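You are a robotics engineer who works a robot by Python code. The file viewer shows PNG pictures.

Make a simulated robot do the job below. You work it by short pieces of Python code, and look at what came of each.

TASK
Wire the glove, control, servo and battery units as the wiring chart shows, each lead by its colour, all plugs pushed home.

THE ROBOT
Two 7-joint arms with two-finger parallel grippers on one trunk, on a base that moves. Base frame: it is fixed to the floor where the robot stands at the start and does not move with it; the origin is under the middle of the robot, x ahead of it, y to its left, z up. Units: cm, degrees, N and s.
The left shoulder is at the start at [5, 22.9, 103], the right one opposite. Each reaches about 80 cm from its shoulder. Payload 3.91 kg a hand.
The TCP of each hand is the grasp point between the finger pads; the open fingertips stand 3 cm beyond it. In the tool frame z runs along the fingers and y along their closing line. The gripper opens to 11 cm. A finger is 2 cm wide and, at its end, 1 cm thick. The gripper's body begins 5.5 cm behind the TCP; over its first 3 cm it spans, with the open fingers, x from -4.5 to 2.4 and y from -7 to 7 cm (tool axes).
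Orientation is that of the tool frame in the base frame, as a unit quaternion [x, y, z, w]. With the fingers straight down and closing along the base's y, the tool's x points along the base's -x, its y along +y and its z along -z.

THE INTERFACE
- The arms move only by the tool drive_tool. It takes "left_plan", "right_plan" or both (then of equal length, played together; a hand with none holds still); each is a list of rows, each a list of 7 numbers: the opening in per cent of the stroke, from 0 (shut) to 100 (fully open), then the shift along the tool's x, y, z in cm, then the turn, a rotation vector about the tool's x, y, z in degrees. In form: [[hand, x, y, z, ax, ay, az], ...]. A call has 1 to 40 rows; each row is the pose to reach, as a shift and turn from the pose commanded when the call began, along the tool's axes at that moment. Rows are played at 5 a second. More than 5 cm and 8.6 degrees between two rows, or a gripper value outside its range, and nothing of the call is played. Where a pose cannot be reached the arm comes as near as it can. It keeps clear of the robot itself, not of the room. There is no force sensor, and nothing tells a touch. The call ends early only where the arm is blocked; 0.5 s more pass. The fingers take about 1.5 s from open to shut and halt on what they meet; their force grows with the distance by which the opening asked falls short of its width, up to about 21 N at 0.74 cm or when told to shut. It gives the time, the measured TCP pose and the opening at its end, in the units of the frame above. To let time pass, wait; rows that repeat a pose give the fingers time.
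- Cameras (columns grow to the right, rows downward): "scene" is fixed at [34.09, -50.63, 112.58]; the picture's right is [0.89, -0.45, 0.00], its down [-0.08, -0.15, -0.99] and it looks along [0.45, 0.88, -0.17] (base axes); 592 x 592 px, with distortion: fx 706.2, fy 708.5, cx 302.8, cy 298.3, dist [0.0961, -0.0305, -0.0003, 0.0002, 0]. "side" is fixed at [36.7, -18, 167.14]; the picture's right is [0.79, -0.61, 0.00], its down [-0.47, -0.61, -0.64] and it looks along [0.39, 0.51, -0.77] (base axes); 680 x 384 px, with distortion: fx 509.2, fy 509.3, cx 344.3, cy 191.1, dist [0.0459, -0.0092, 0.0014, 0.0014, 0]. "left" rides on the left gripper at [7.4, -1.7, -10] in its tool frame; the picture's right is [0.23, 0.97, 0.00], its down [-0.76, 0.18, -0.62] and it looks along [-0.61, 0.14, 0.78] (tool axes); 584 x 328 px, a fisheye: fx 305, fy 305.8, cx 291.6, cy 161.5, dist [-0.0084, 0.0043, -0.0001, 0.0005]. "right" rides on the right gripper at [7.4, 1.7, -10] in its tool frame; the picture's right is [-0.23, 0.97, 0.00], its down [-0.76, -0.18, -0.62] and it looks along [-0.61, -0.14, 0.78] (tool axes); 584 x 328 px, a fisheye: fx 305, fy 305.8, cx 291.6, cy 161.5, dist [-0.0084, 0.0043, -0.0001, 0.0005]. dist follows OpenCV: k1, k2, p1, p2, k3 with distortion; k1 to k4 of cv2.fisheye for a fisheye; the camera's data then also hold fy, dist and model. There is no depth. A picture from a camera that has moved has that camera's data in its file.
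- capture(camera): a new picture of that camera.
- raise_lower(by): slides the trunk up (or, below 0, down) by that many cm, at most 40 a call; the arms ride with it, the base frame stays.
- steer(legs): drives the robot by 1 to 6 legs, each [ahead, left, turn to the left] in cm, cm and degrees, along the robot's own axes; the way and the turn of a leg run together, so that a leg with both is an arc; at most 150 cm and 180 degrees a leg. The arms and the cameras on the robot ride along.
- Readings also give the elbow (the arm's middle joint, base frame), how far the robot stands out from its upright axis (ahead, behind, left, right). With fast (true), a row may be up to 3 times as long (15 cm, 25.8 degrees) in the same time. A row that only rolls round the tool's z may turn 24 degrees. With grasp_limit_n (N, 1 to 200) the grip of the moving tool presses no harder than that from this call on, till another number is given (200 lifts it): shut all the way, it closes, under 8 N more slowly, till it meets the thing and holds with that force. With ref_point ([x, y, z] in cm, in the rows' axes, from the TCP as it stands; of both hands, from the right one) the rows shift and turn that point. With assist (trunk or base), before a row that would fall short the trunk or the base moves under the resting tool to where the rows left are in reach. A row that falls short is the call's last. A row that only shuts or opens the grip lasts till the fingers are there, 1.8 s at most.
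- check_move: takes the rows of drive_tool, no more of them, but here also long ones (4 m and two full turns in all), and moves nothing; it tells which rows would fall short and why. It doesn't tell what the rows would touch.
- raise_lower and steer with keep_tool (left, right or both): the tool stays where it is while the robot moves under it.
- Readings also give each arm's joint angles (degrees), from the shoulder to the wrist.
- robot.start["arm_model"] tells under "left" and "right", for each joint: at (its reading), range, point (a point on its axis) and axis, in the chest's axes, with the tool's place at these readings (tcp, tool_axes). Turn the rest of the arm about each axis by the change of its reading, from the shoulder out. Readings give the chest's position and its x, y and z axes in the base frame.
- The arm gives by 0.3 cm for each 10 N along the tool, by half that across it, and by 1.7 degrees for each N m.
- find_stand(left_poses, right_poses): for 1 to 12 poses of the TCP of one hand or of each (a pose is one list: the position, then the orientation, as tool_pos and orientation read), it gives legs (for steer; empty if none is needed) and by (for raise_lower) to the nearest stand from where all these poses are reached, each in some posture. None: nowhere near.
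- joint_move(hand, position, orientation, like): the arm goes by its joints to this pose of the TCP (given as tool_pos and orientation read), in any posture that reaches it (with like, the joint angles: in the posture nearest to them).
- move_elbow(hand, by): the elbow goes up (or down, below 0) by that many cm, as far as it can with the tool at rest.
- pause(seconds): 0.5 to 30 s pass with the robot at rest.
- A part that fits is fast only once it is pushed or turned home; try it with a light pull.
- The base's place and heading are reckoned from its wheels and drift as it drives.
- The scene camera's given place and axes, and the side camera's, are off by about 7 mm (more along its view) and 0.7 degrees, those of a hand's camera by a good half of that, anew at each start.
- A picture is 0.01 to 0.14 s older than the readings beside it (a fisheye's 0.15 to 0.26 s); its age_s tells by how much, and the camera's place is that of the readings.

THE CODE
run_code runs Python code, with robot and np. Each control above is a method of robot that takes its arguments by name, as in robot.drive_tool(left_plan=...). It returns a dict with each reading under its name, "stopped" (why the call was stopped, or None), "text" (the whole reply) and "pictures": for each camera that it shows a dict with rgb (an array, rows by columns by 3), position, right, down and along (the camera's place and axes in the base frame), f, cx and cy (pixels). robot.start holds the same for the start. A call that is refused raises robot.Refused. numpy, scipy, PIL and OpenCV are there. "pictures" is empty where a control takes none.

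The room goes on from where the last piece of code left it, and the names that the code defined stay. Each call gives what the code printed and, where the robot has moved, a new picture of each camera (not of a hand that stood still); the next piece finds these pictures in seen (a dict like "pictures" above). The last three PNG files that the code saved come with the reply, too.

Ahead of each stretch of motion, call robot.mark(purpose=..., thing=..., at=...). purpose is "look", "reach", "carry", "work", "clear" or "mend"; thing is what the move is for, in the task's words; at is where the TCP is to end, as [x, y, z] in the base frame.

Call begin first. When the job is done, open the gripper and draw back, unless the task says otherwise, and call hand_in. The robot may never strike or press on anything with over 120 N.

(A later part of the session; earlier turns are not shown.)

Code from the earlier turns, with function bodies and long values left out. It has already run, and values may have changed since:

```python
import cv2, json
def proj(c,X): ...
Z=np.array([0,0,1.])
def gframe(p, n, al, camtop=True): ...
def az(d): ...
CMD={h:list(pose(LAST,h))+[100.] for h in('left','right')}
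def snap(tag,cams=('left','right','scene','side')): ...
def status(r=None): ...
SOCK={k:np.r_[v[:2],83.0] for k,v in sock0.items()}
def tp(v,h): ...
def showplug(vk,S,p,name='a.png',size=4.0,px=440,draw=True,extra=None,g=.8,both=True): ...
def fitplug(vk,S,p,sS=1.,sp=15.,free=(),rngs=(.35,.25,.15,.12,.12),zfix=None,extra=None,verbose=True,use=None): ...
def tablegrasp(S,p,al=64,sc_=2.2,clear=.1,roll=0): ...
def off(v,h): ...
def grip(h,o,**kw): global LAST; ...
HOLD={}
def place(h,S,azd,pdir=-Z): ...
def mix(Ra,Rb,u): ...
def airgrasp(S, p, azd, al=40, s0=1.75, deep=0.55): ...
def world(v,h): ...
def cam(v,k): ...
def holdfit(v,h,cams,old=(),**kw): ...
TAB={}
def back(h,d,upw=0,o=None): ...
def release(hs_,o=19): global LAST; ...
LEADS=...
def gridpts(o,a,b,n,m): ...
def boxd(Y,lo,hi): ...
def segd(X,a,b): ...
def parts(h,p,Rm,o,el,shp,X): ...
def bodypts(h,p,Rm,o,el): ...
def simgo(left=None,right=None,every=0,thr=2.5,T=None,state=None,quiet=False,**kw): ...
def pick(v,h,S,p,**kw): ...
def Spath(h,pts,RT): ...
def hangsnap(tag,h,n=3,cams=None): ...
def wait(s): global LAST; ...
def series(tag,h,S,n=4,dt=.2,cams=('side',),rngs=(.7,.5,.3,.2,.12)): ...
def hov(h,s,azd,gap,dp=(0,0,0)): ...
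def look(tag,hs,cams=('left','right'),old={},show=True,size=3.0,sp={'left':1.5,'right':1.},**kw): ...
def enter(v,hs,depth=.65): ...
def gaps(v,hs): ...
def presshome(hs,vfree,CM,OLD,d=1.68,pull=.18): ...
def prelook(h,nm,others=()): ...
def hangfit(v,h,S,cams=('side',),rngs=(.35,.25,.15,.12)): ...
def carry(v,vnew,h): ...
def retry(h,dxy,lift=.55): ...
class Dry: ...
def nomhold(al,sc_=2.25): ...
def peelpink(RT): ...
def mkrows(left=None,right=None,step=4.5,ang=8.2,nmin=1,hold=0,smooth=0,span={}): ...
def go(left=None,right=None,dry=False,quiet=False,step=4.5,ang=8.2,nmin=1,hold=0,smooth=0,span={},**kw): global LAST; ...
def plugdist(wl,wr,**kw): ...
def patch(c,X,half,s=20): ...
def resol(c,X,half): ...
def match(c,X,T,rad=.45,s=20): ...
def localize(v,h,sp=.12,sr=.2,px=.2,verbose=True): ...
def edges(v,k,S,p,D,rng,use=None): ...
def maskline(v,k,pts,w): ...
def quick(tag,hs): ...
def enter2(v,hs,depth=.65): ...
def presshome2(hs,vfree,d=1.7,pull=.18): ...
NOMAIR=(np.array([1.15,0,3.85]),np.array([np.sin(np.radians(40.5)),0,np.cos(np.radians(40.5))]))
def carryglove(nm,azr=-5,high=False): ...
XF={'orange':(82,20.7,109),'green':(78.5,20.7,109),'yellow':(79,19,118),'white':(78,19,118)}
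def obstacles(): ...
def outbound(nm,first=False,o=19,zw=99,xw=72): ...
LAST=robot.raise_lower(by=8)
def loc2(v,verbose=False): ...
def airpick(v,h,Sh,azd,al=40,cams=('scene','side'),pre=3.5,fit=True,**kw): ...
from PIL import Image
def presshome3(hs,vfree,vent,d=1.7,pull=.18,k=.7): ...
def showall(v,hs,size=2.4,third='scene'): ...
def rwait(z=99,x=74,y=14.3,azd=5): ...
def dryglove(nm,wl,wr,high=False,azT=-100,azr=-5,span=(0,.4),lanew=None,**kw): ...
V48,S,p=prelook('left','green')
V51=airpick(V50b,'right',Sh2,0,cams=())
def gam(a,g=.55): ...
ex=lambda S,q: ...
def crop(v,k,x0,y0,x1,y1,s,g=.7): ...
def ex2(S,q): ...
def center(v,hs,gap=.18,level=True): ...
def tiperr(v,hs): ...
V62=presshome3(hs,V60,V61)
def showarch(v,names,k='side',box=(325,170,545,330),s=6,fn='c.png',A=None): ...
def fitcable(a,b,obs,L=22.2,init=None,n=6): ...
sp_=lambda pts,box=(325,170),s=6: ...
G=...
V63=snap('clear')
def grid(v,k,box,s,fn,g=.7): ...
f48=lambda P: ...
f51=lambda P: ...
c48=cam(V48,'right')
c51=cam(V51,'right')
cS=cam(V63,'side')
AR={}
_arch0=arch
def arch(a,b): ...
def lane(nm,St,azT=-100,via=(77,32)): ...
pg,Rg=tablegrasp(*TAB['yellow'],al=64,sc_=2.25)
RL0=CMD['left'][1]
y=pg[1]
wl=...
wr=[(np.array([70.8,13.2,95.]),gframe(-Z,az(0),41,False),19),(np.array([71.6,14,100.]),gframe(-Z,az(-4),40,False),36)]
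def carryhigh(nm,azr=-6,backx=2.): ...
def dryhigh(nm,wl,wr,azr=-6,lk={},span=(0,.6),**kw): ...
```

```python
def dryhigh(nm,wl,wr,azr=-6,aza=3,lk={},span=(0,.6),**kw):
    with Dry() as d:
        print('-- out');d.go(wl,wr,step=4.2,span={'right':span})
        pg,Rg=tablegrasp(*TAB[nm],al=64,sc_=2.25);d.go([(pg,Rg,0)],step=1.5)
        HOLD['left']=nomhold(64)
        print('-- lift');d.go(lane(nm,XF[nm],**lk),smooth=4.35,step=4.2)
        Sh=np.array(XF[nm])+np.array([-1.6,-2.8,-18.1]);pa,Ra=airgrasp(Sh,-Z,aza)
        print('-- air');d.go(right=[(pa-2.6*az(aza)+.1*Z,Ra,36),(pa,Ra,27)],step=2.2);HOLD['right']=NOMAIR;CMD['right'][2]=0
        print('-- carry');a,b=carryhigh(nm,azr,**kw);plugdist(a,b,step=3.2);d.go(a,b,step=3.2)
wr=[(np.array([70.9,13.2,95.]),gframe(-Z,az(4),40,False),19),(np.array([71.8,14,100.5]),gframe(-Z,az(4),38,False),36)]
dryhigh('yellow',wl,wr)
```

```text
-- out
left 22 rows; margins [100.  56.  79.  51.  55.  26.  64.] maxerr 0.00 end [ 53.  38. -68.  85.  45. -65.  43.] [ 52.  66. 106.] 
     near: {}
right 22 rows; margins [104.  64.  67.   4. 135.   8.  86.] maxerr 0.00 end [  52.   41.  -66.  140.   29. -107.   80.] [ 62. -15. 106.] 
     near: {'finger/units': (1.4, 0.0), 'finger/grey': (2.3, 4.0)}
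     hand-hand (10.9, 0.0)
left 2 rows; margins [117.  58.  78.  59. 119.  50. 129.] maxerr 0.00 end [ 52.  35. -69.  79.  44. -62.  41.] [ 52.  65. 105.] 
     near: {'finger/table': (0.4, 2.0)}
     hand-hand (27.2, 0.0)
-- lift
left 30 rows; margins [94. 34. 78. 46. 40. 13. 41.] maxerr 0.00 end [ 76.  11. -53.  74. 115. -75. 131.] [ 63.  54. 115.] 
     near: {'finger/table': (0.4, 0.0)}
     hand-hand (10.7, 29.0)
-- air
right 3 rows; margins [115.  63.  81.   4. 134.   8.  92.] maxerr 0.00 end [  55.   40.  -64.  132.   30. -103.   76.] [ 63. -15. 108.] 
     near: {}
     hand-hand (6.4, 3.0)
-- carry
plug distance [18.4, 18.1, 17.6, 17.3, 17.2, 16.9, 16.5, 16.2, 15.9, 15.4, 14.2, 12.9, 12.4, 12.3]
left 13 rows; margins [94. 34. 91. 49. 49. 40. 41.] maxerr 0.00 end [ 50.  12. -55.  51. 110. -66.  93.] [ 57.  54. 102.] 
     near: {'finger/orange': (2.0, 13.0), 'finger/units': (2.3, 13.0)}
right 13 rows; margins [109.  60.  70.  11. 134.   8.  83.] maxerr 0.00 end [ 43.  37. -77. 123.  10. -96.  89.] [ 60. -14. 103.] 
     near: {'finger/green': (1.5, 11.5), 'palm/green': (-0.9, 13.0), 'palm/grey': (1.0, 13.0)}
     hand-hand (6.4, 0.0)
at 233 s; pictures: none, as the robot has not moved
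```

```python
robot.mark(purpose='reach',thing='yellow lead',at=[float(x) for x in pg])
go(wl,wr,step=4.2,span={'right':(0,.6)},hold=1)
V64,S,p=prelook('left','yellow')
Sb,pb,_=fitplug([(V64,'left')],*TAB['black'],zfix=80.47,sS=.4,sp=2);print('black',Sb,pb,(Sb-S)@np.cross(Z,p))
```

```text
left tcp [85.58 50.39 85.75] err [ 0.08 -0.14 -0.05] rot [-0.11  0.09 -0.33] open 1.78 q [ 53  38 -67  85  45 -66  42] elb [ 52.  66. 106.]
right tcp [ 71.77  13.89 100.65] err [-0.03 -0.11  0.15] rot [ 0.32 -0.05  0.35] open 3.94 q [  53   42  -67  140   30 -106   81] elb [ 62. -16. 107.]
t 238.0 chest [31.51, 22.63, 120.97] stopped None
left no landmarks
right loc n 0 + 15 d [-0.04  0.   -0.05 -0.01  0.01 -0.06] med 0.04 act-cmd [-0.14 -0.08  0.11] [ 0.28 -0.04  0.25]
S [89.17 50.66 80.47] p [1.0, 0.021, -0.001] sd [0.03 0.01 0.02 0.34 0.16] n [51] med 0.21 {}
moved [0.   0.01 0.02]
S [89.8  47.82 80.47] p [1.0, 0.019, -0.001] sd [0.03 0.01 0.02 0.31 0.17] n [52] med 0.14 {}
black [89.8  47.82 80.47] [ 1.    0.02 -0.  ] -2.8489416906117926
at 238 s; pictures: scene, right, left, side, a.png
```

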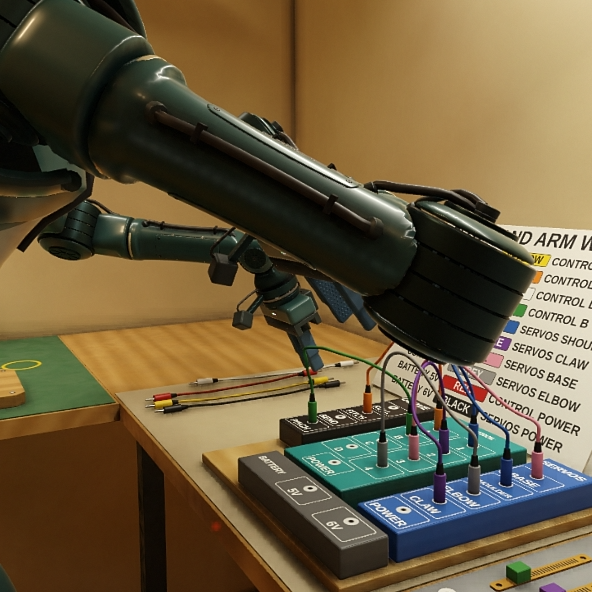

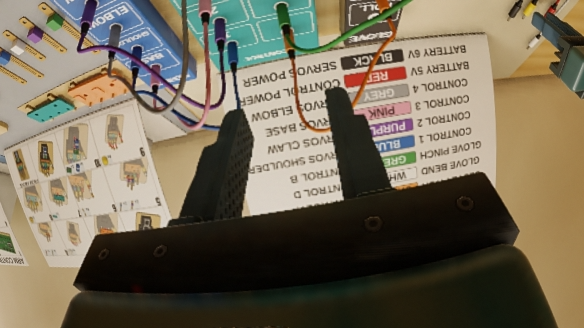

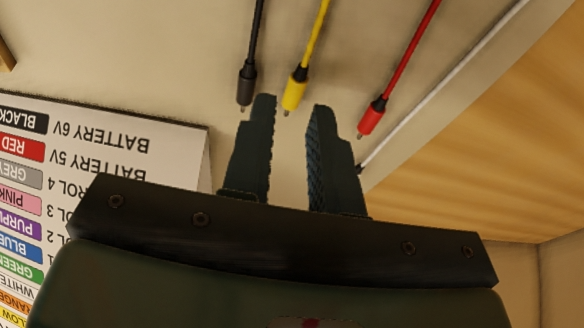

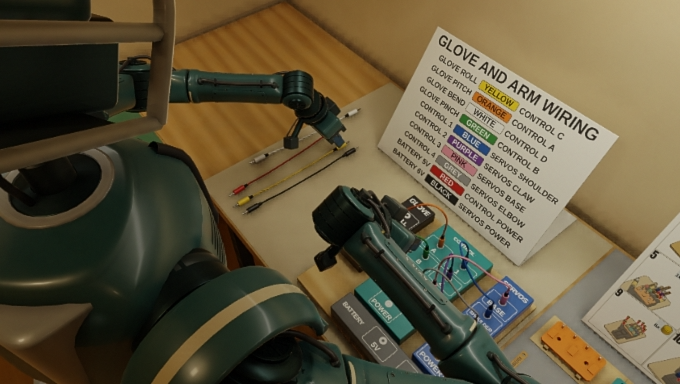

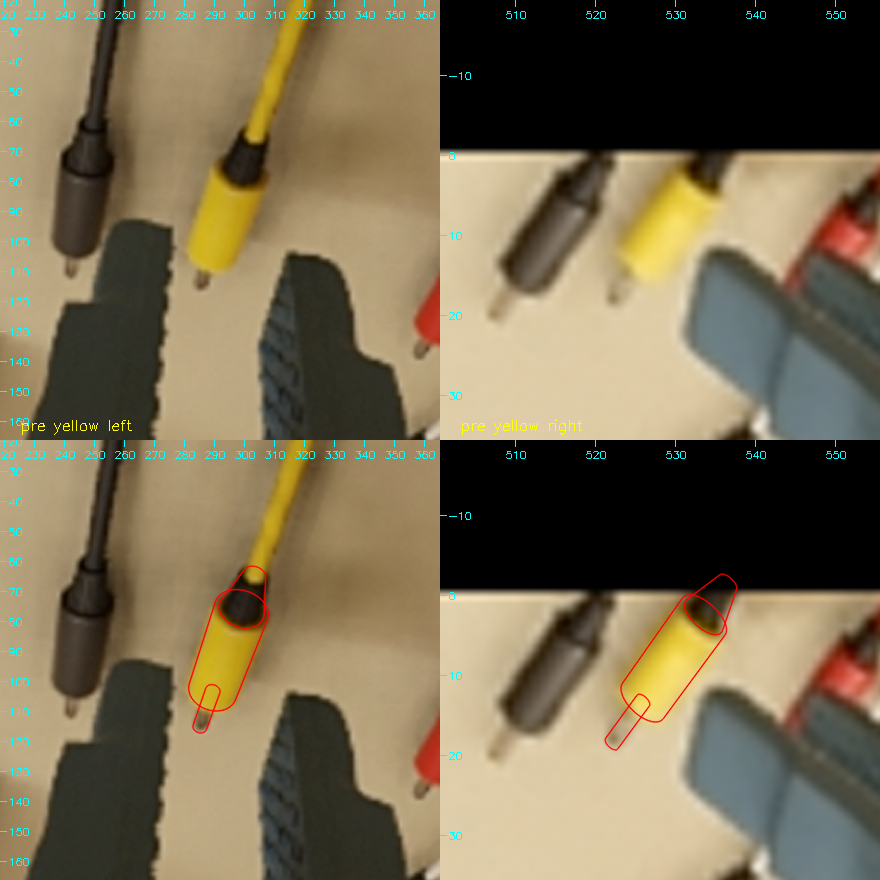

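```python
def pick2(v,h,S,p,al=64,sc_=2.25,clear=.08,k=.6):
    pg,Rg=tablegrasp(S,p,al=al,sc_=sc_,clear=clear);dp,dR=off(v,h)
    go(**{h:[(pg-np.r_[k*dp[:2],.0]+np.array([-.15,0,1.]),dR.T@Rg,None),(pg-np.r_[k*dp[:2],0.],dR.T@Rg,None)]},step=1.3,quiet=True)
    w=snap('down',(h,));localize(w,h,verbose=False) ;t,Rm=tp(w,h);e=t-pg;print('down err',e)
    if e[2]>.1: go(**{h:[(CMD[h][0]-e[2]*Z,None,None)]},quiet=True)
    grip(h,0)
    w=snap('grip',(h,));localize(w,h)
    t,Rm=tp(w,h);St=Rm.T@(np.r_[S[:2],80.48]-t);pt=Rm.T@np.r_[p[:2],0];St[1]=0;pt[1]=0;HOLD[h]=(St,pt/np.linalg.norm(pt))
    print('open',LAST[h+'_opening'],'hold',HOLD[h],'corner z %.2f'%(t+Rm@[1,0,3])[2]);S1,p1=world(w,h);showplug([(w,h)],S1,p1,size=4.5);return w
V65=pick2(V64,'left',S,p);status()
```

```text
left no landmarks
down err [ 0.11  0.09 -0.09]
left no landmarks
open 0.99 hold (array([-1.16,  0.  ,  3.48]), array([-0.9 ,  0.  ,  0.44])) corner z 79.96
left tcp [86.64 50.65 83.06] err [ 0.12 -0.01 -0.12] rot [0.01 0.07 0.02] open 0.99 q [ 53  35 -70  79  45 -61  40] elb [ 53.  65. 106.]
right tcp [ 71.75  13.89 100.66] err [-0.05 -0.11  0.16] rot [ 0.33 -0.2   0.35] open 3.94 q [  53   42  -66  140   30 -106   81] elb [ 62. -16. 107.]
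t 239.5 chest [31.49, 22.65, 120.93] stopped None
at 240 s; pictures: scene, left, side, a.png
```

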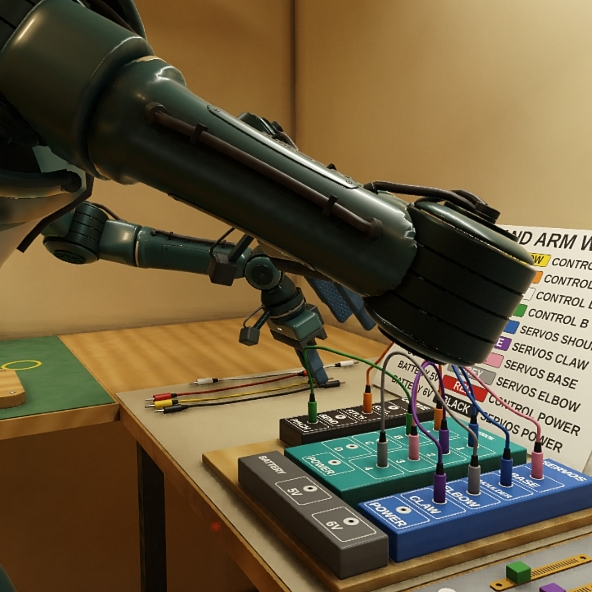

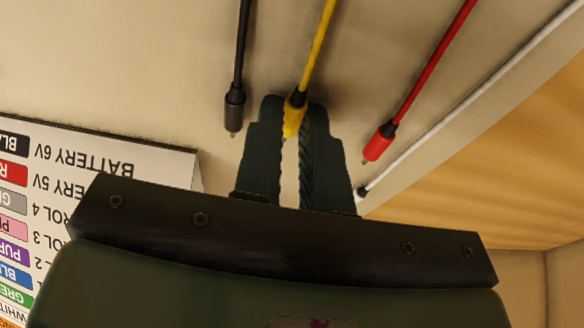

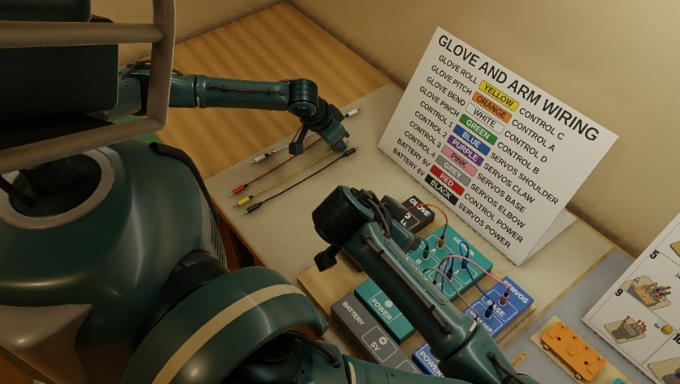

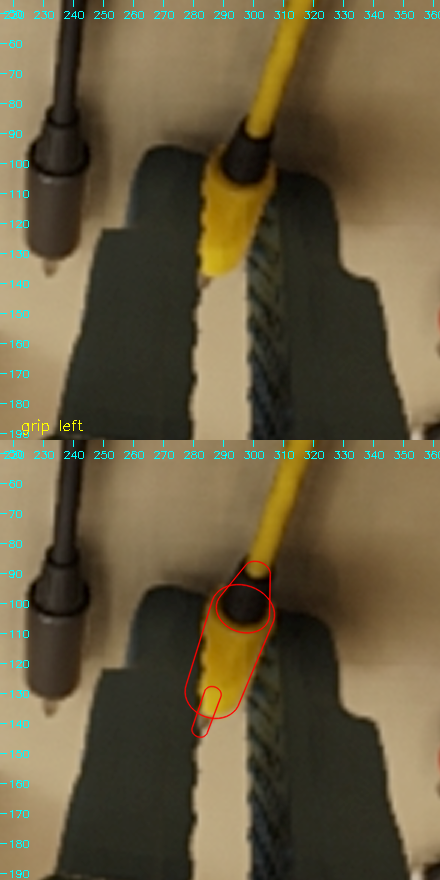

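```python
wl=lane('yellow',XF['yellow']);simgo(wl,smooth=4.35,step=4.)
robot.mark(purpose='carry',thing='yellow lead',at=[float(x) for x in wl[-1][0]])
go(wl,smooth=4.35,step=4.)
wait(7)
V66=snap('hang');loc2(V66,True)
Sl,pl=world(V66,'left');Sg=Sl+np.array([-1.6,-2.8,-18.1]);print(Sl,Sg)
showplug([(V66,'right'),(V66,'scene'),(V66,'side')],Sg,-Z,size=7)
```

```text
left 31 rows; margins [94. 35. 77. 46. 39. 14. 41.] maxerr 0.00 end [ 76.  12. -54.  74. 115. -74. 131.] [ 63.  55. 115.] 
     near: {'finger/table': (0.4, 0.0)}
     hand-hand (10.6, 30.0)
left tcp [ 80.19  19.96 118.85] err [ 0.04  0.18 -0.21] rot [-0.33  0.06 -0.36] open 0.98 q [ 76  12 -54  74 116 -75 130] elb [ 63.  55. 114.]
right tcp [ 71.77  13.9  100.65] err [-0.03 -0.1   0.15] rot [ 0.32 -0.05  0.35] open 3.94 q [  53   41  -66  140   30 -106   81] elb [ 62. -16. 107.]
t 246.2 chest [31.59, 22.67, 120.72] stopped None
left loc n 0 + 8 d [-0.09  0.   -0.    0.02  0.15  0.04] med 0.06 act-cmd [-0.05  0.3  -0.25] [-0.24  0.12 -0.23]
right loc n 0 + 15 d [-0.04  0.   -0.04 -0.01  0.   -0.05] med 0.04 act-cmd [-0.15 -0.08  0.11] [ 0.28 -0.04  0.25]
[ 79.64  17.49 116.27] [78.04 14.69 98.17]
at 253 s; pictures: scene, left, side, a.png
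```

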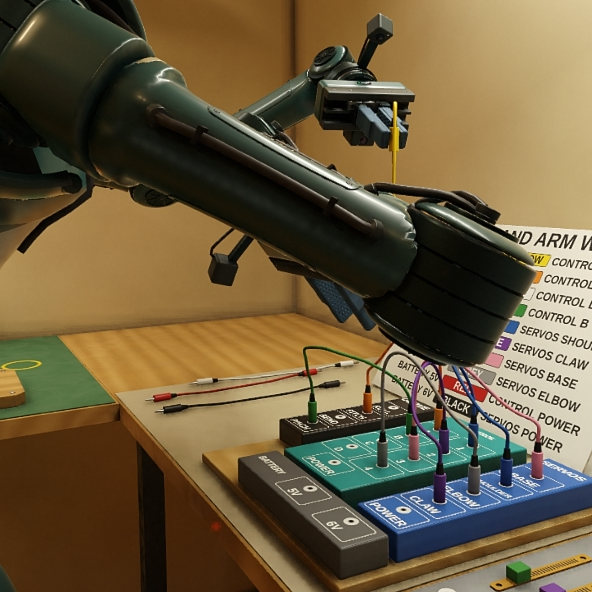

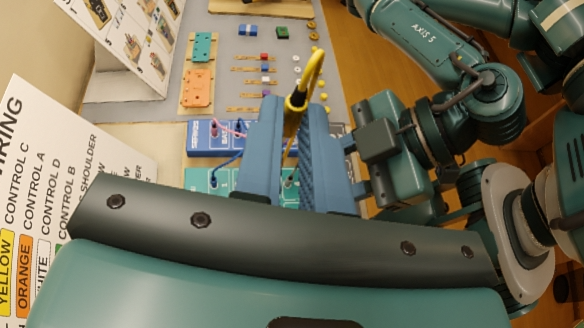

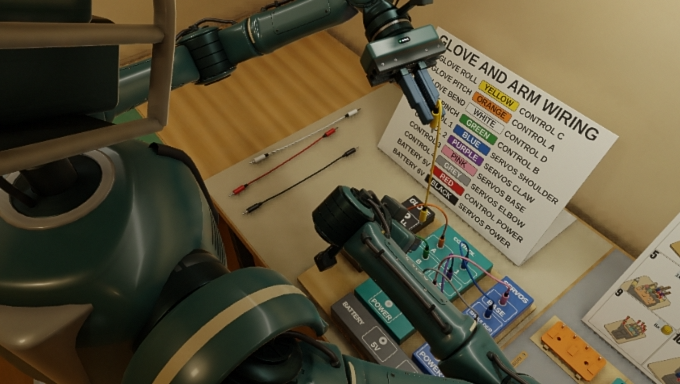

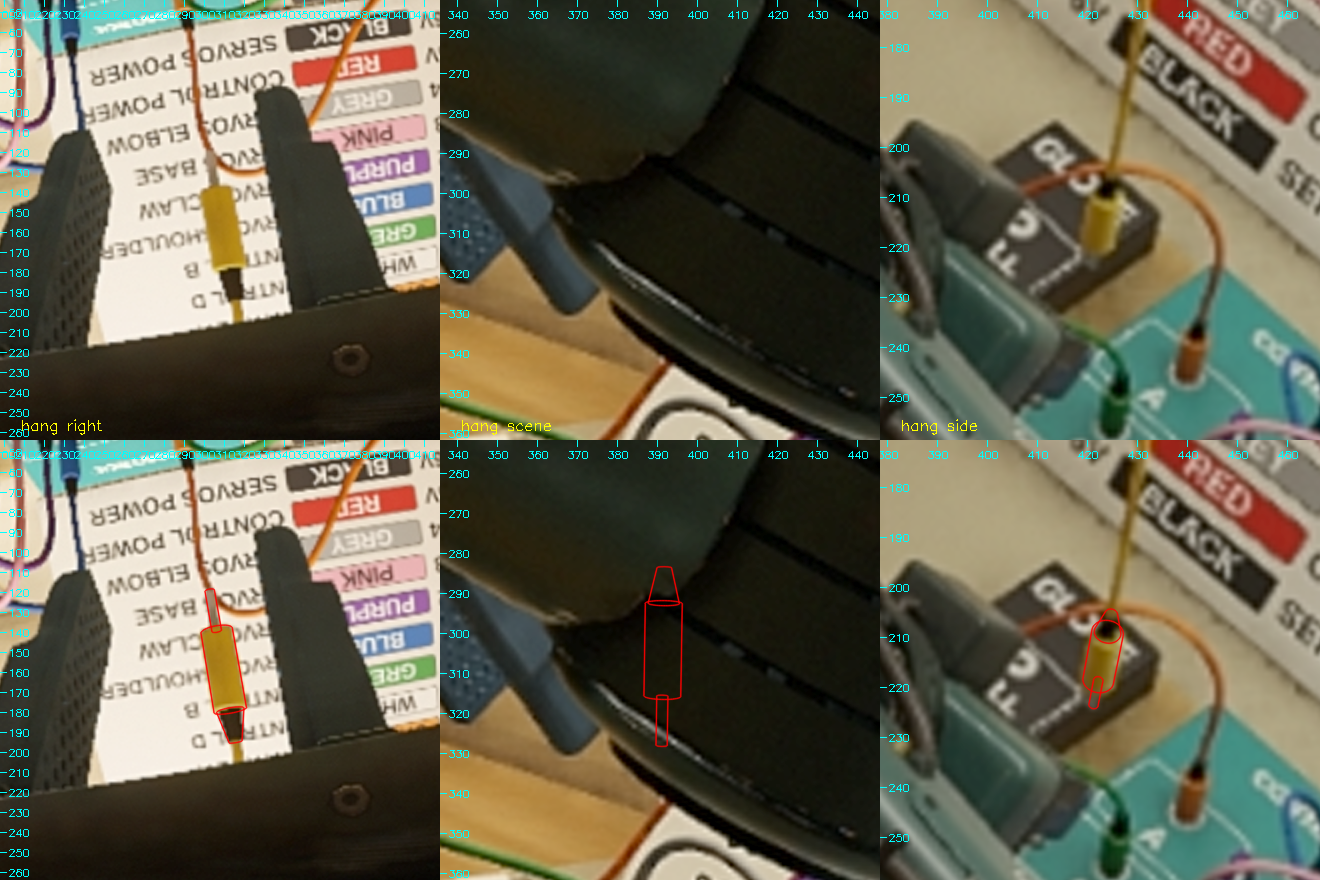

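```python
Sh=hangfit(V66,'right',Sg,cams=('side',));print(Sh-Sl)
robot.mark(purpose='reach',thing='yellow lead, hanging plug',at=[float(x) for x in airgrasp(Sh,-Z,3)[0]])
V67=airpick(V66,'right',Sh,3,cams=(),pre=2.6)
```

```text
S [77.84 14.66 98.22] p [-0.002, -0.017, -1.0] sd [0.03 0.01 0.01 0.37 0.8 ] n [51, 47] med 0.25 {}
[ -1.8   -2.83 -18.04]
right 3 rows; margins [114.  62.  80.   4. 134.   8.  91.] maxerr 0.00 end [  56.   39.  -65.  132.   30. -103.   77.] [ 63. -15. 108.] 
     near: {}
     hand-hand (6.5, 3.0)
open 0.99
left loc n 0 + 8 d [-0.09  0.01 -0.    0.02  0.15  0.04] med 0.06 act-cmd [-0.05  0.3  -0.25] [-0.24  0.12 -0.23]
right loc n 0 + 4 d [ 0.   -0.02 -0.02  0.03  0.   -0.04] med 0.03 act-cmd [-0.01 -0.11 -0.09] [0.33 0.13 0.23]
expected (array([1.09, 0.  , 3.56]), array([0.64, 0.  , 0.77]))
at 255 s; pictures: scene, right, side, a.png
```

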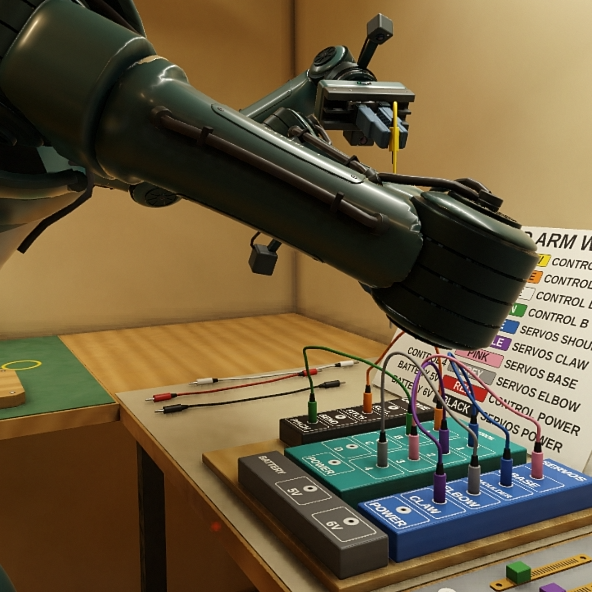

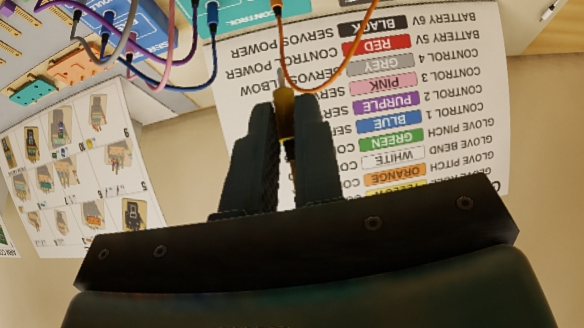

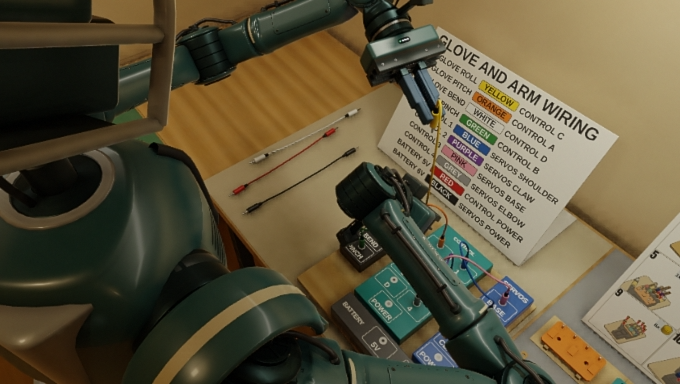

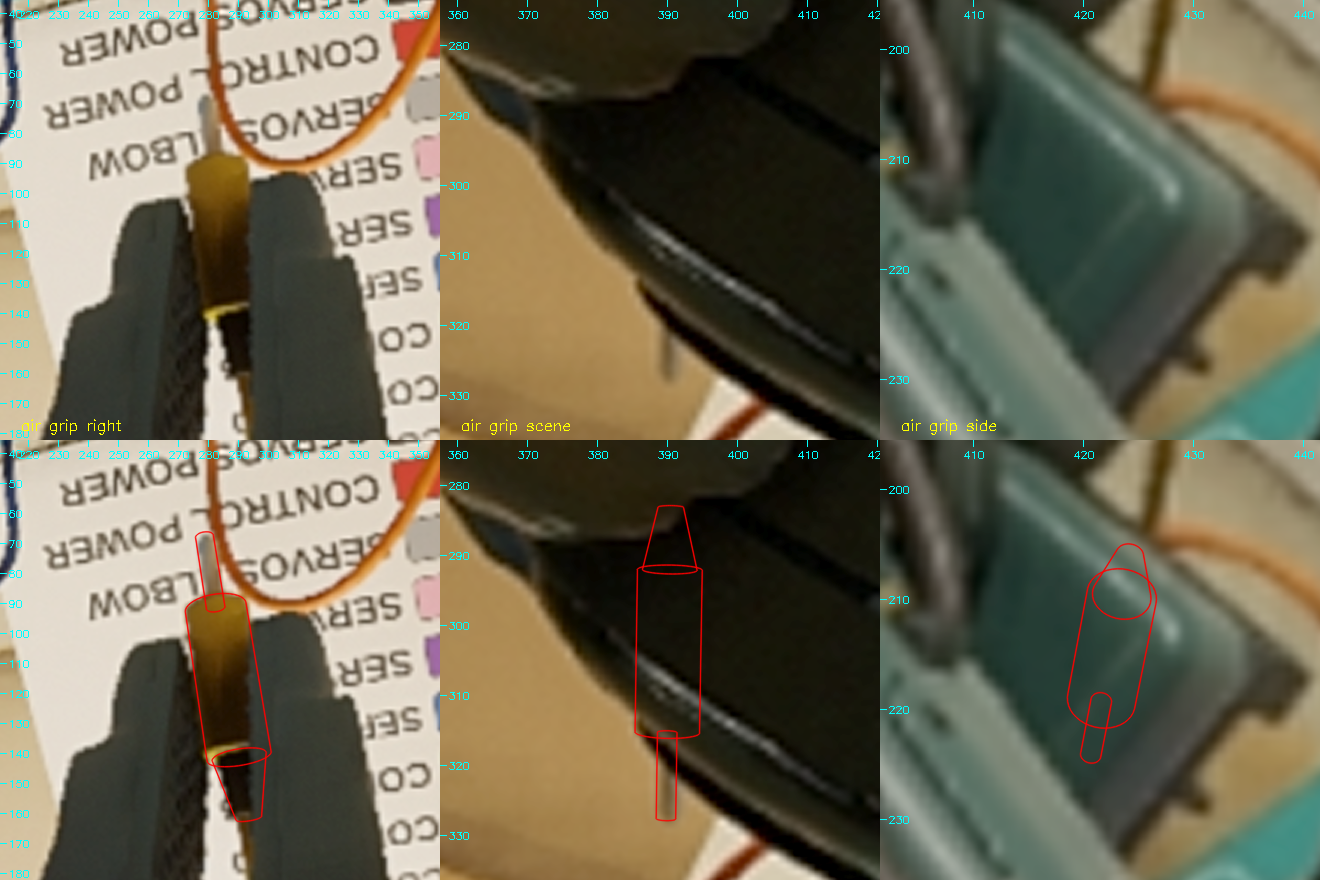

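```python
grid(V67,'scene',(280,320,480,470),6,'a.png',g=1)
def trace(v,k,X,test,rad=4):
    # snap projected model points to pixels of the lead's colour
    c=cam(v,k);a=v[k]['rgb'].astype(float);m=test(a);ys,xs=np.nonzero(m);P=np.c_[xs,ys];U=proj(c,X);out=[]
    for u in U:
        d=np.linalg.norm(P-u,axis=1);i=d.argmin()
        if d[i]<rad: q=P[np.linalg.norm(P-P[i],axis=1)<2.3];out.append(q.mean(0))
    return c,out
isgreen=lambda a:(a[...,1]>1.25*a[...,0])&(a[...,1]>1.7*a[...,2])
obs=[trace(V67,'scene',AR['green'][2:-2],isgreen,8),trace(V64,'right',AR['green'][2:18],isgreen,8),(cam(V62,'left'),[(305,80),(316,63),(335,42),(352,20),(367,0)]),(cam(V62,'right'),[(499,78),(508,105),(518,130),(522,170),(523,210),(520,240)]),(cam(V62,'side'),sp_([(220,352),(280,362),(340,372),(400,376),(460,377),(520,385),(570,403),(605,435)]))]
AR['green']=fitcable('B','PINCH',obs,n=8,init=AR['green'])
showarch(V67,['green','orange'],'scene',(280,320,480,470),6,'a.png',A=AR)
H0={h:HOLD[h] for h in HOLD}
wl,wr=carryhigh('yellow',-6);plugdist(wl,wr,step=3.);simgo(wl,wr,step=3.,hold=1)
```

```text
cost 29.2 len 22.4
[[80.8, 14.5, 87.6], [80.1, 15.2, 89.6], [78.7, 16.2, 91.1], [76.9, 17.2, 92.3], [74.9, 18.1, 93.1], [72.9, 19.1, 93.8], [71.2, 20.7, 94.2], [70.8, 22.2, 93.3], [71.6, 23.1, 91.3], [72.3, 23.7, 89.3]]
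plug distance [18.4, 18.1, 17.7, 17.4, 17.3, 17.1, 16.8, 16.4, 16.1, 15.8, 15.2, 13.9, 12.8, 12.4, 12.3]
left 14 rows; margins [94. 35. 90. 49. 48. 41. 42.] maxerr 0.00 end [ 51.  12. -57.  51. 111. -66.  93.] [ 57.  54. 102.] 
     near: {'finger/orange': (2.0, 13.5), 'finger/units': (2.2, 14.0)}
right 14 rows; margins [110.  60.  70.  11. 134.   8.  83.] maxerr 0.00 end [ 44.  37. -77. 122.  11. -95.  89.] [ 60. -14. 103.] 
     near: {'finger/green': (1.5, 12.0), 'palm/green': (-0.8, 14.0), 'palm/grey': (0.8, 14.0), 'finger/units': (2.3, 14.0)}
     hand-hand (6.5, 0.0)
at 255 s; pictures: a.png
```

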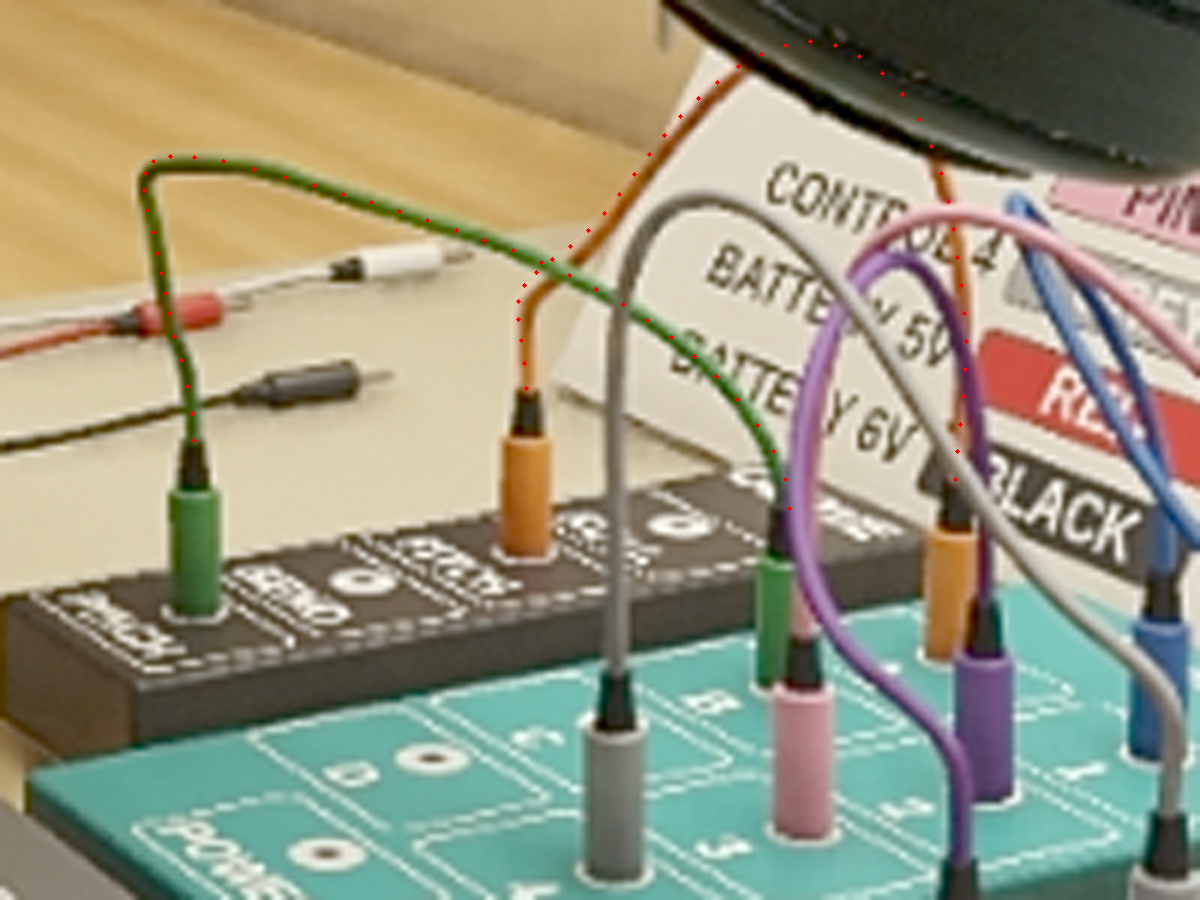

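```python
robot.mark(purpose='carry',thing='yellow lead, to ROLL and C',at=[float(x) for x in wl[-1][0]])
go(wl,wr,step=3.,hold=2)
hs={'left':'ROLL','right':'C'}
V67['use_scene']=('pin','tip');maskline(V67,'scene',[(385,312),(402,326)],5)
V68=snap('hover');loc2(V68,True)
for h,s in hs.items():
    S,p=world(V68,h);print(h,S+1.4*p-SOCK[s])
showall(V68,hs,3)
Image.fromarray(gam(V68['side']['rgb'][150:310,325:545])).resize((1320,960),Image.BICUBIC).save('c.png')
```

```text
left tcp [84.51 26.58 88.27] err [-0.13  0.04 -0.05] rot [ 0.07  0.07 -0.04] open 0.98 q [ 50  12 -55  52 110 -66  93] elb [ 57.  54. 102.]
right tcp [75.39 14.49 89.22] err [-0.02 -0.13  0.04] rot [ 0.24 -0.09  0.6 ] open 0.98 q [ 44  38 -77 122  11 -94  89] elb [ 60. -14. 102.]
t 258.5 chest [31.53, 22.64, 120.94] stopped None
left loc n 4 + 20 d [-0.   -0.01 -0.13 -0.2   0.03 -0.11] med 0.06 act-cmd [-0.17  0.07 -0.22] [-0.18  0.1  -0.16]
right loc n 3 + 26 d [-0.02 -0.04 -0.04 -0.08 -0.09 -0.04] med 0.04 act-cmd [-0.11 -0.09 -0.  ] [ 0.19 -0.14  0.47]
left [-0.19  0.06  0.19]
right [-0.1  -0.06  0.4 ]
at 259 s; pictures: scene, right, left, side, a.png, b.png, c.png
```

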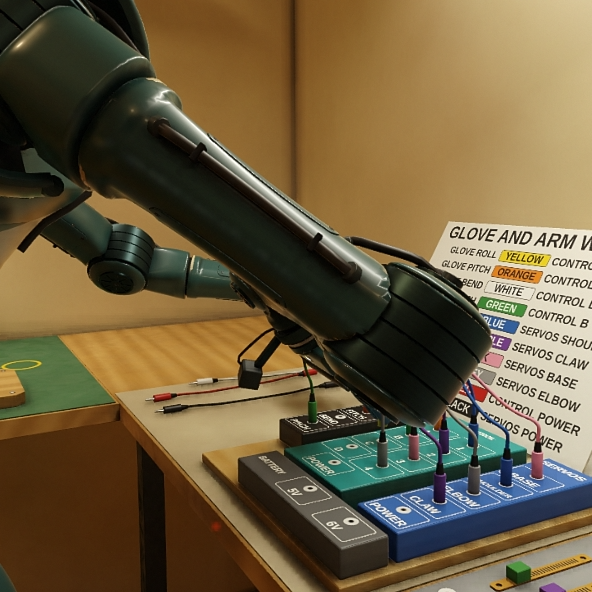

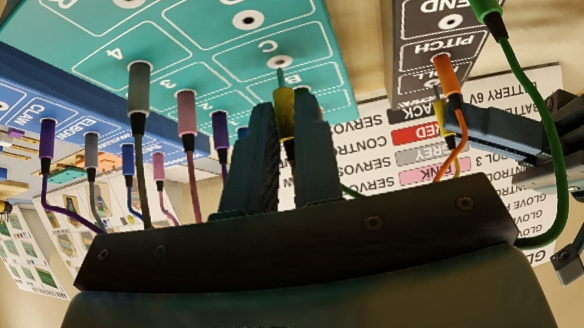

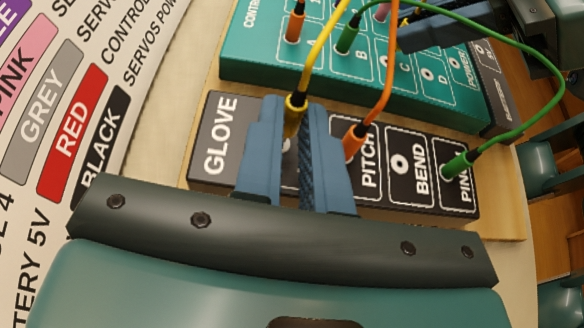

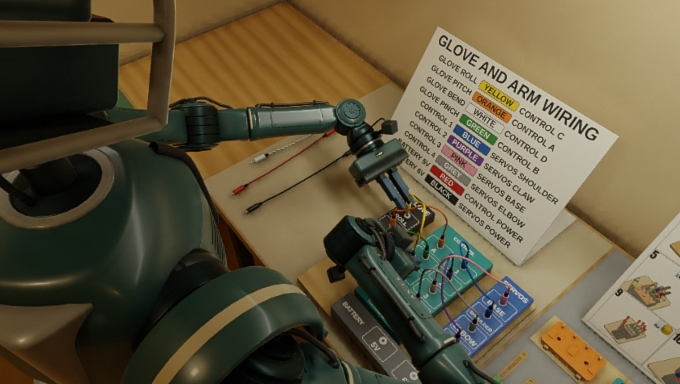

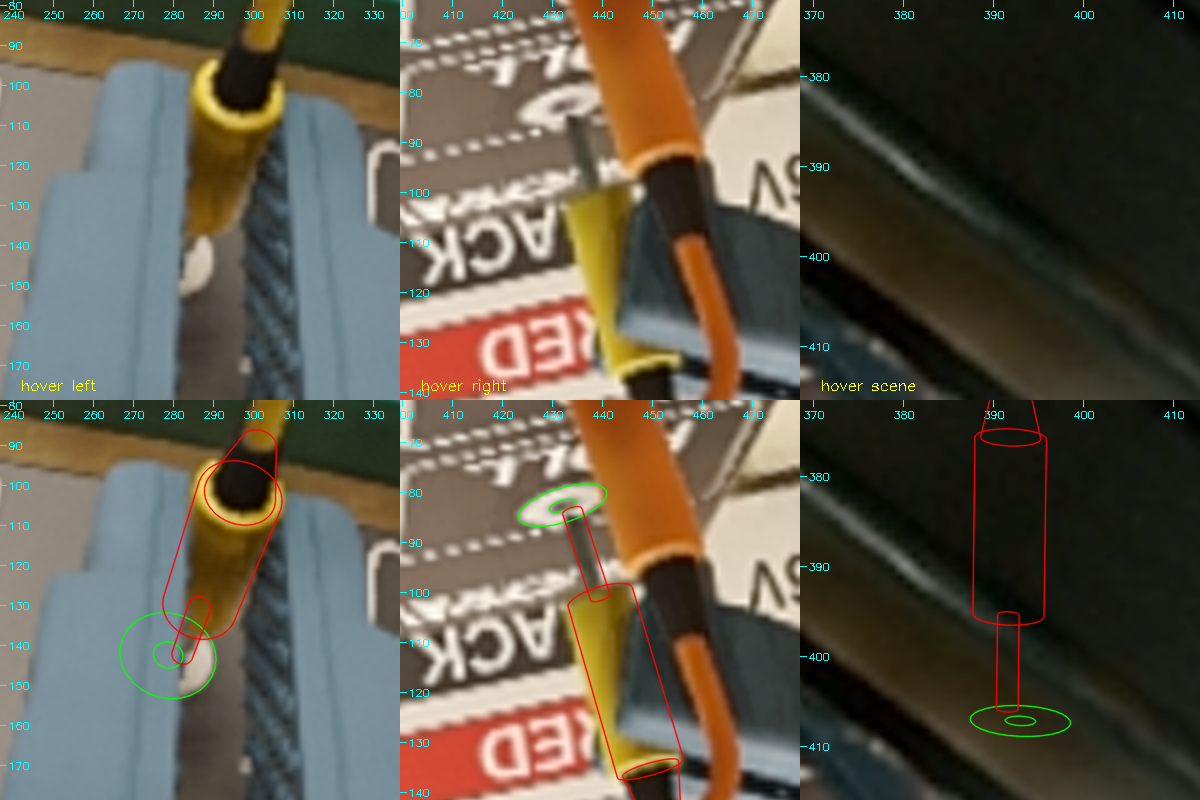

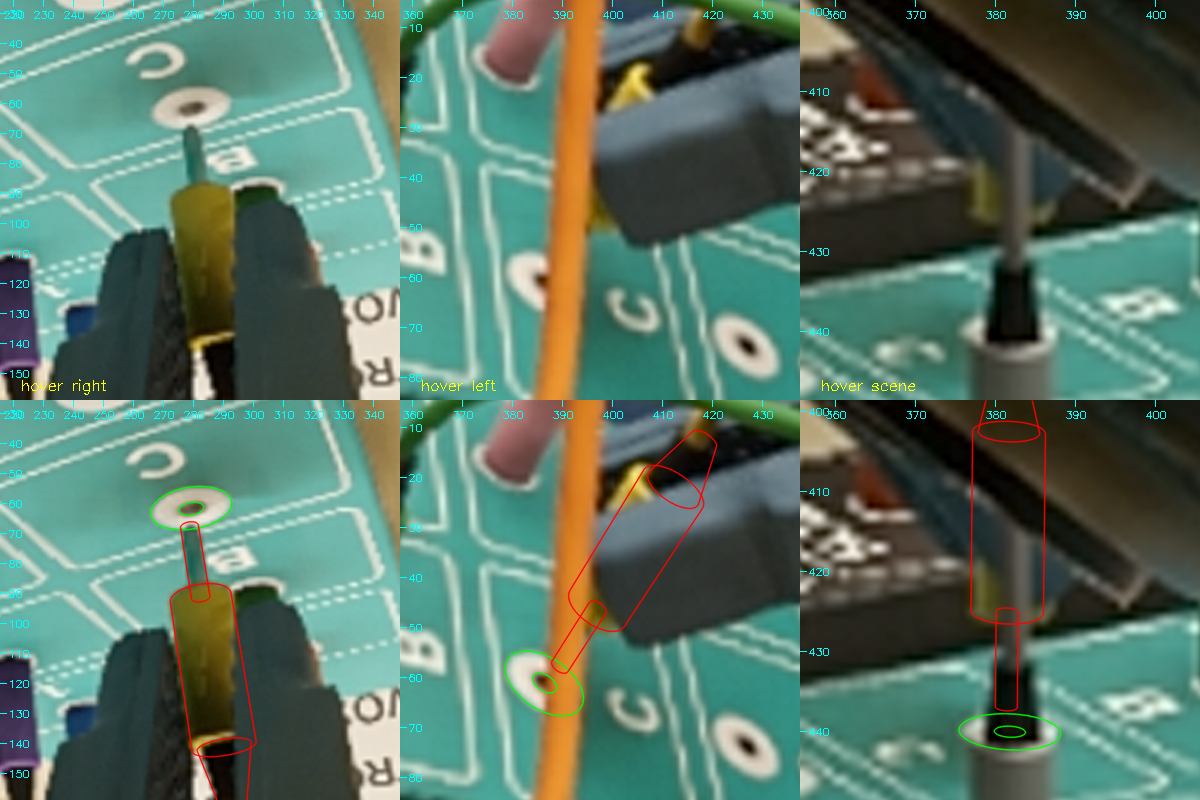

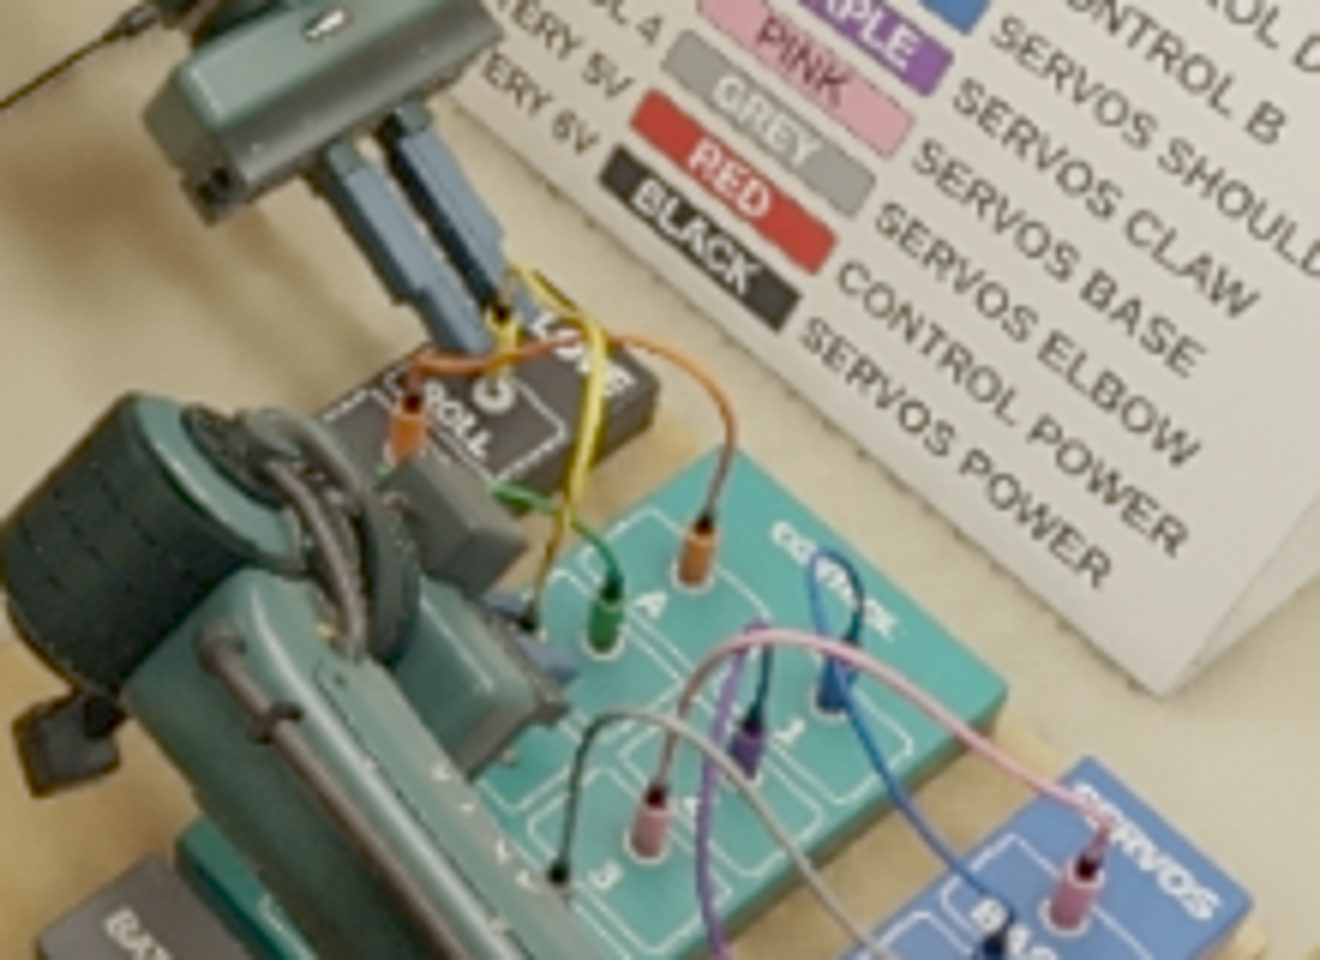

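```python
for cams,old in ((('left','right'),()),(('left','right'),[(V66,'scene')]),(('left',),[(V66,'scene')])):
    HOLD['left']=H0['left'];S,p=holdfit(V68,'left',cams,old,sp=1.);print(cams,len(old),S+1.4*p-SOCK['ROLL'])
HOLD['left']=H0['left'];holdfit(V68,'left',('left','right'),sp=1.)
maskline(V68,'left',[(397,0),(393,45),(388,85)],11)
for cams,old in ((('right',),[(V67,'scene')]),(('right','left'),[(V67,'scene')])):
    HOLD['right']=H0['right'];S,p=holdfit(V68,'right',cams,old,sp=.8,sS=.15);print(cams,len(old),S+1.4*p-SOCK['C'])
showall(V68,hs,2.6)
```

```text
S [84.45 23.91 85.6 ] p [-0.001, 0.014, -1.0] sd [0.02 0.01 0.01 0.39 0.33] n [20, 39] med 0.33 {}
left hold S [-1.08  0.    3.53] p [-0.91 -0.    0.42] alpha 65.0
('left', 'right') 0 [-0.19  0.    0.24]
S [84.44 23.91 85.58] p [-0.0, 0.019, -1.0] sd [0.01 0.01 0.01 0.38 0.32] n [20, 38, 38] med 0.32 {}
left hold S [-1.09  0.01  3.53] p [-0.91 -0.    0.42] alpha 65.3
('left', 'right') 1 [-0.19  0.01  0.22]
S [84.45 23.9  85.55] p [-0.0, 0.023, -1.0] sd [0.02 0.03 0.02 0.59 0.33] n [20, 39] med 0.29 {}
left hold S [-1.11  0.01  3.55] p [-0.91 -0.    0.41] alpha 65.5
('left',) 1 [-0.19  0.01  0.2 ]
S [84.45 23.91 85.6 ] p [-0.001, 0.014, -1.0] sd [0.02 0.01 0.01 0.39 0.33] n [20, 39] med 0.33 {}
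left hold S [-1.08  0.    3.53] p [-0.91 -0.    0.42] alpha 65.0
S [76.63 14.43 85.8 ] p [0.004, 0.002, -1.0] sd [0.04 0.01 0.02 0.4  0.64] n [24, 8] med 0.2 {}
right hold S [1.15 0.02 3.45] p [ 0.64 -0.    0.77] alpha 39.8
('right',) 1 [-0.21 -0.03  0.44]
S [76.76 14.4  85.74] p [-0.007, 0.003, -1.0] sd [0.03 0.01 0.01 0.38 0.5 ] n [24, 5, 9] med 0.36 {}
right hold S [1.09 0.   3.58] p [ 0.65 -0.    0.76] alpha 40.4
('right', 'left') 1 [-0.1  -0.06  0.39]
at 259 s; pictures: a.png, b.png
```

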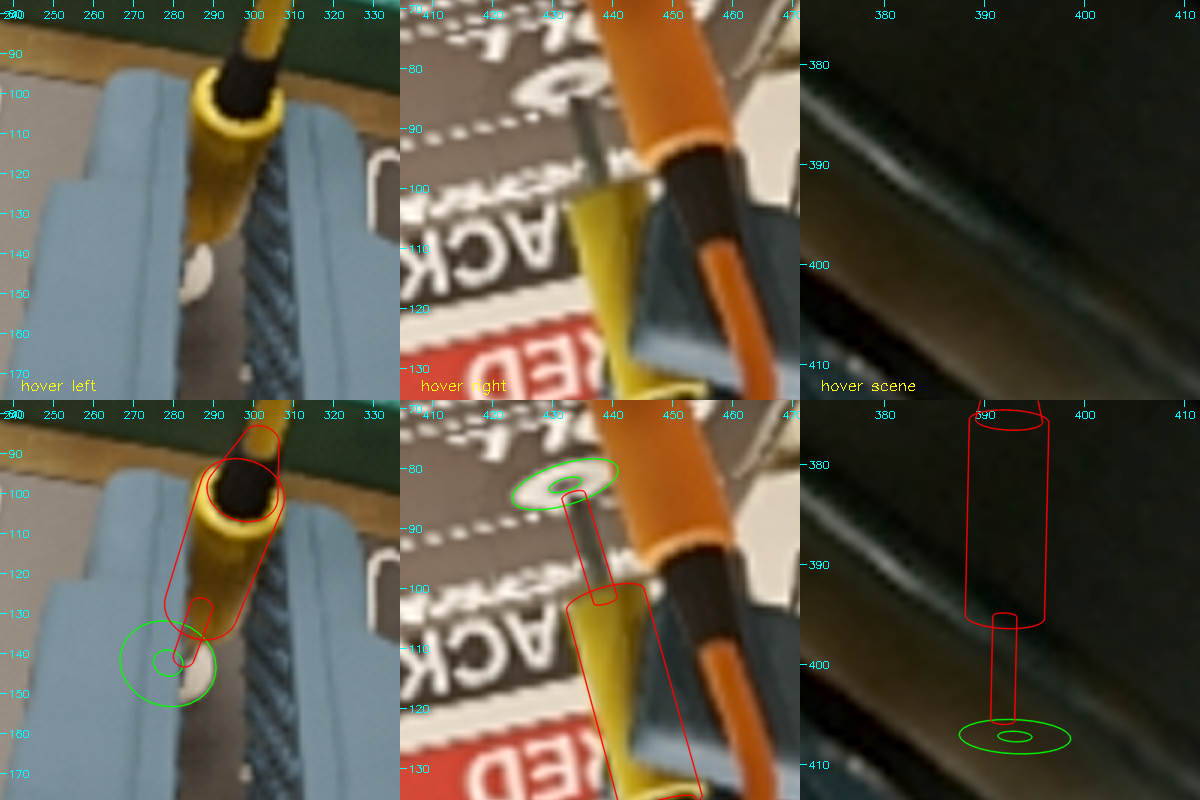

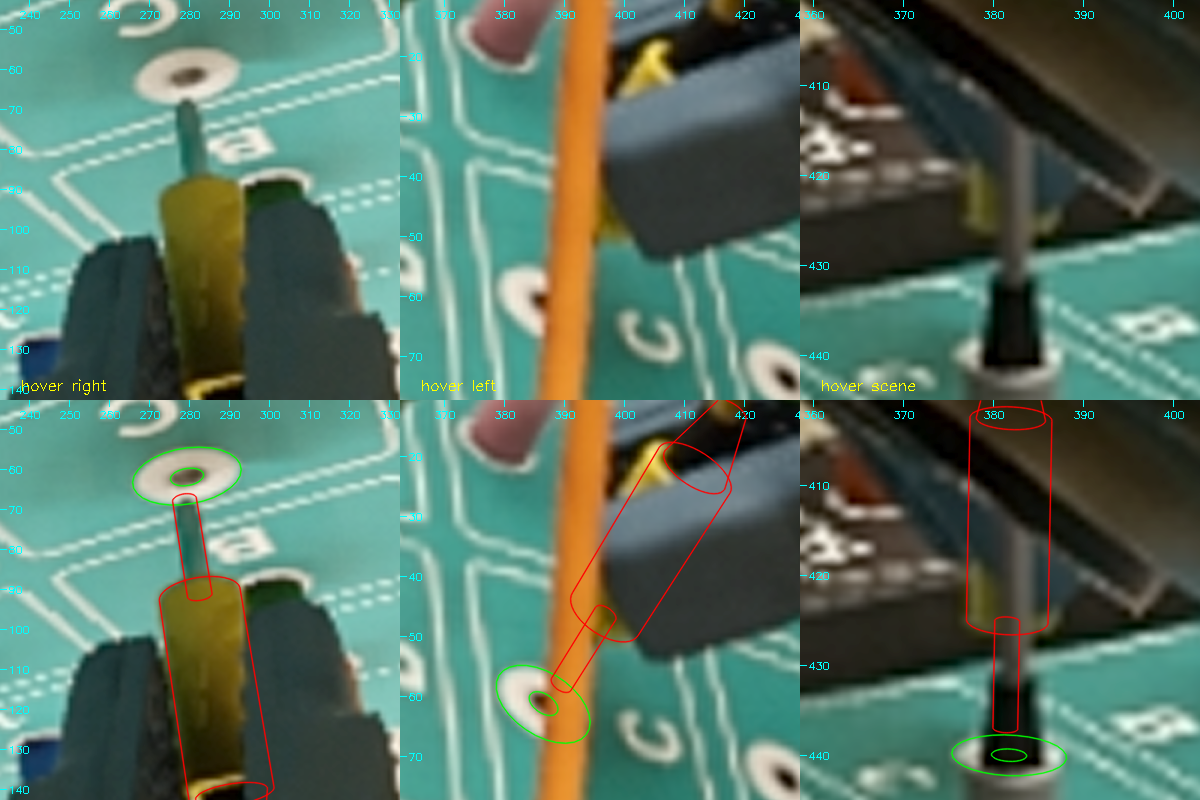

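```python
HOLD['right']=(HOLD['right'][0]+np.array([-.015,0,.015]),HOLD['right'][1])
robot.mark(purpose='work',thing='yellow lead: plugs into ROLL and C',at=[84.65,26.5,86.6])
V69=center(V68,hs,gap=.2)
if max(np.linalg.norm(e[:2]) for e in tiperr(V69,hs).values())<.16:
    V70=enter2(V69,hs);showall(V70,hs,2.4)
else: showall(V69,hs,2.4)
```

```text
centred left ROLL tip-sock [0.01 0.05 0.24] act-cmd [-0.17  0.12 -0.18]
centred right C tip-sock [ 0.08 -0.    0.34] act-cmd [-0.   -0.11  0.15]
entered left ROLL tip-sock [-0.03 -0.03 -0.38] act-cmd [-0.18  0.13  0.07]
entered right C tip-sock [-0.04  0.02 -0.48] act-cmd [-0.07 -0.07  0.31]
at 260 s; pictures: scene, right, left, side, a.png, b.png
```

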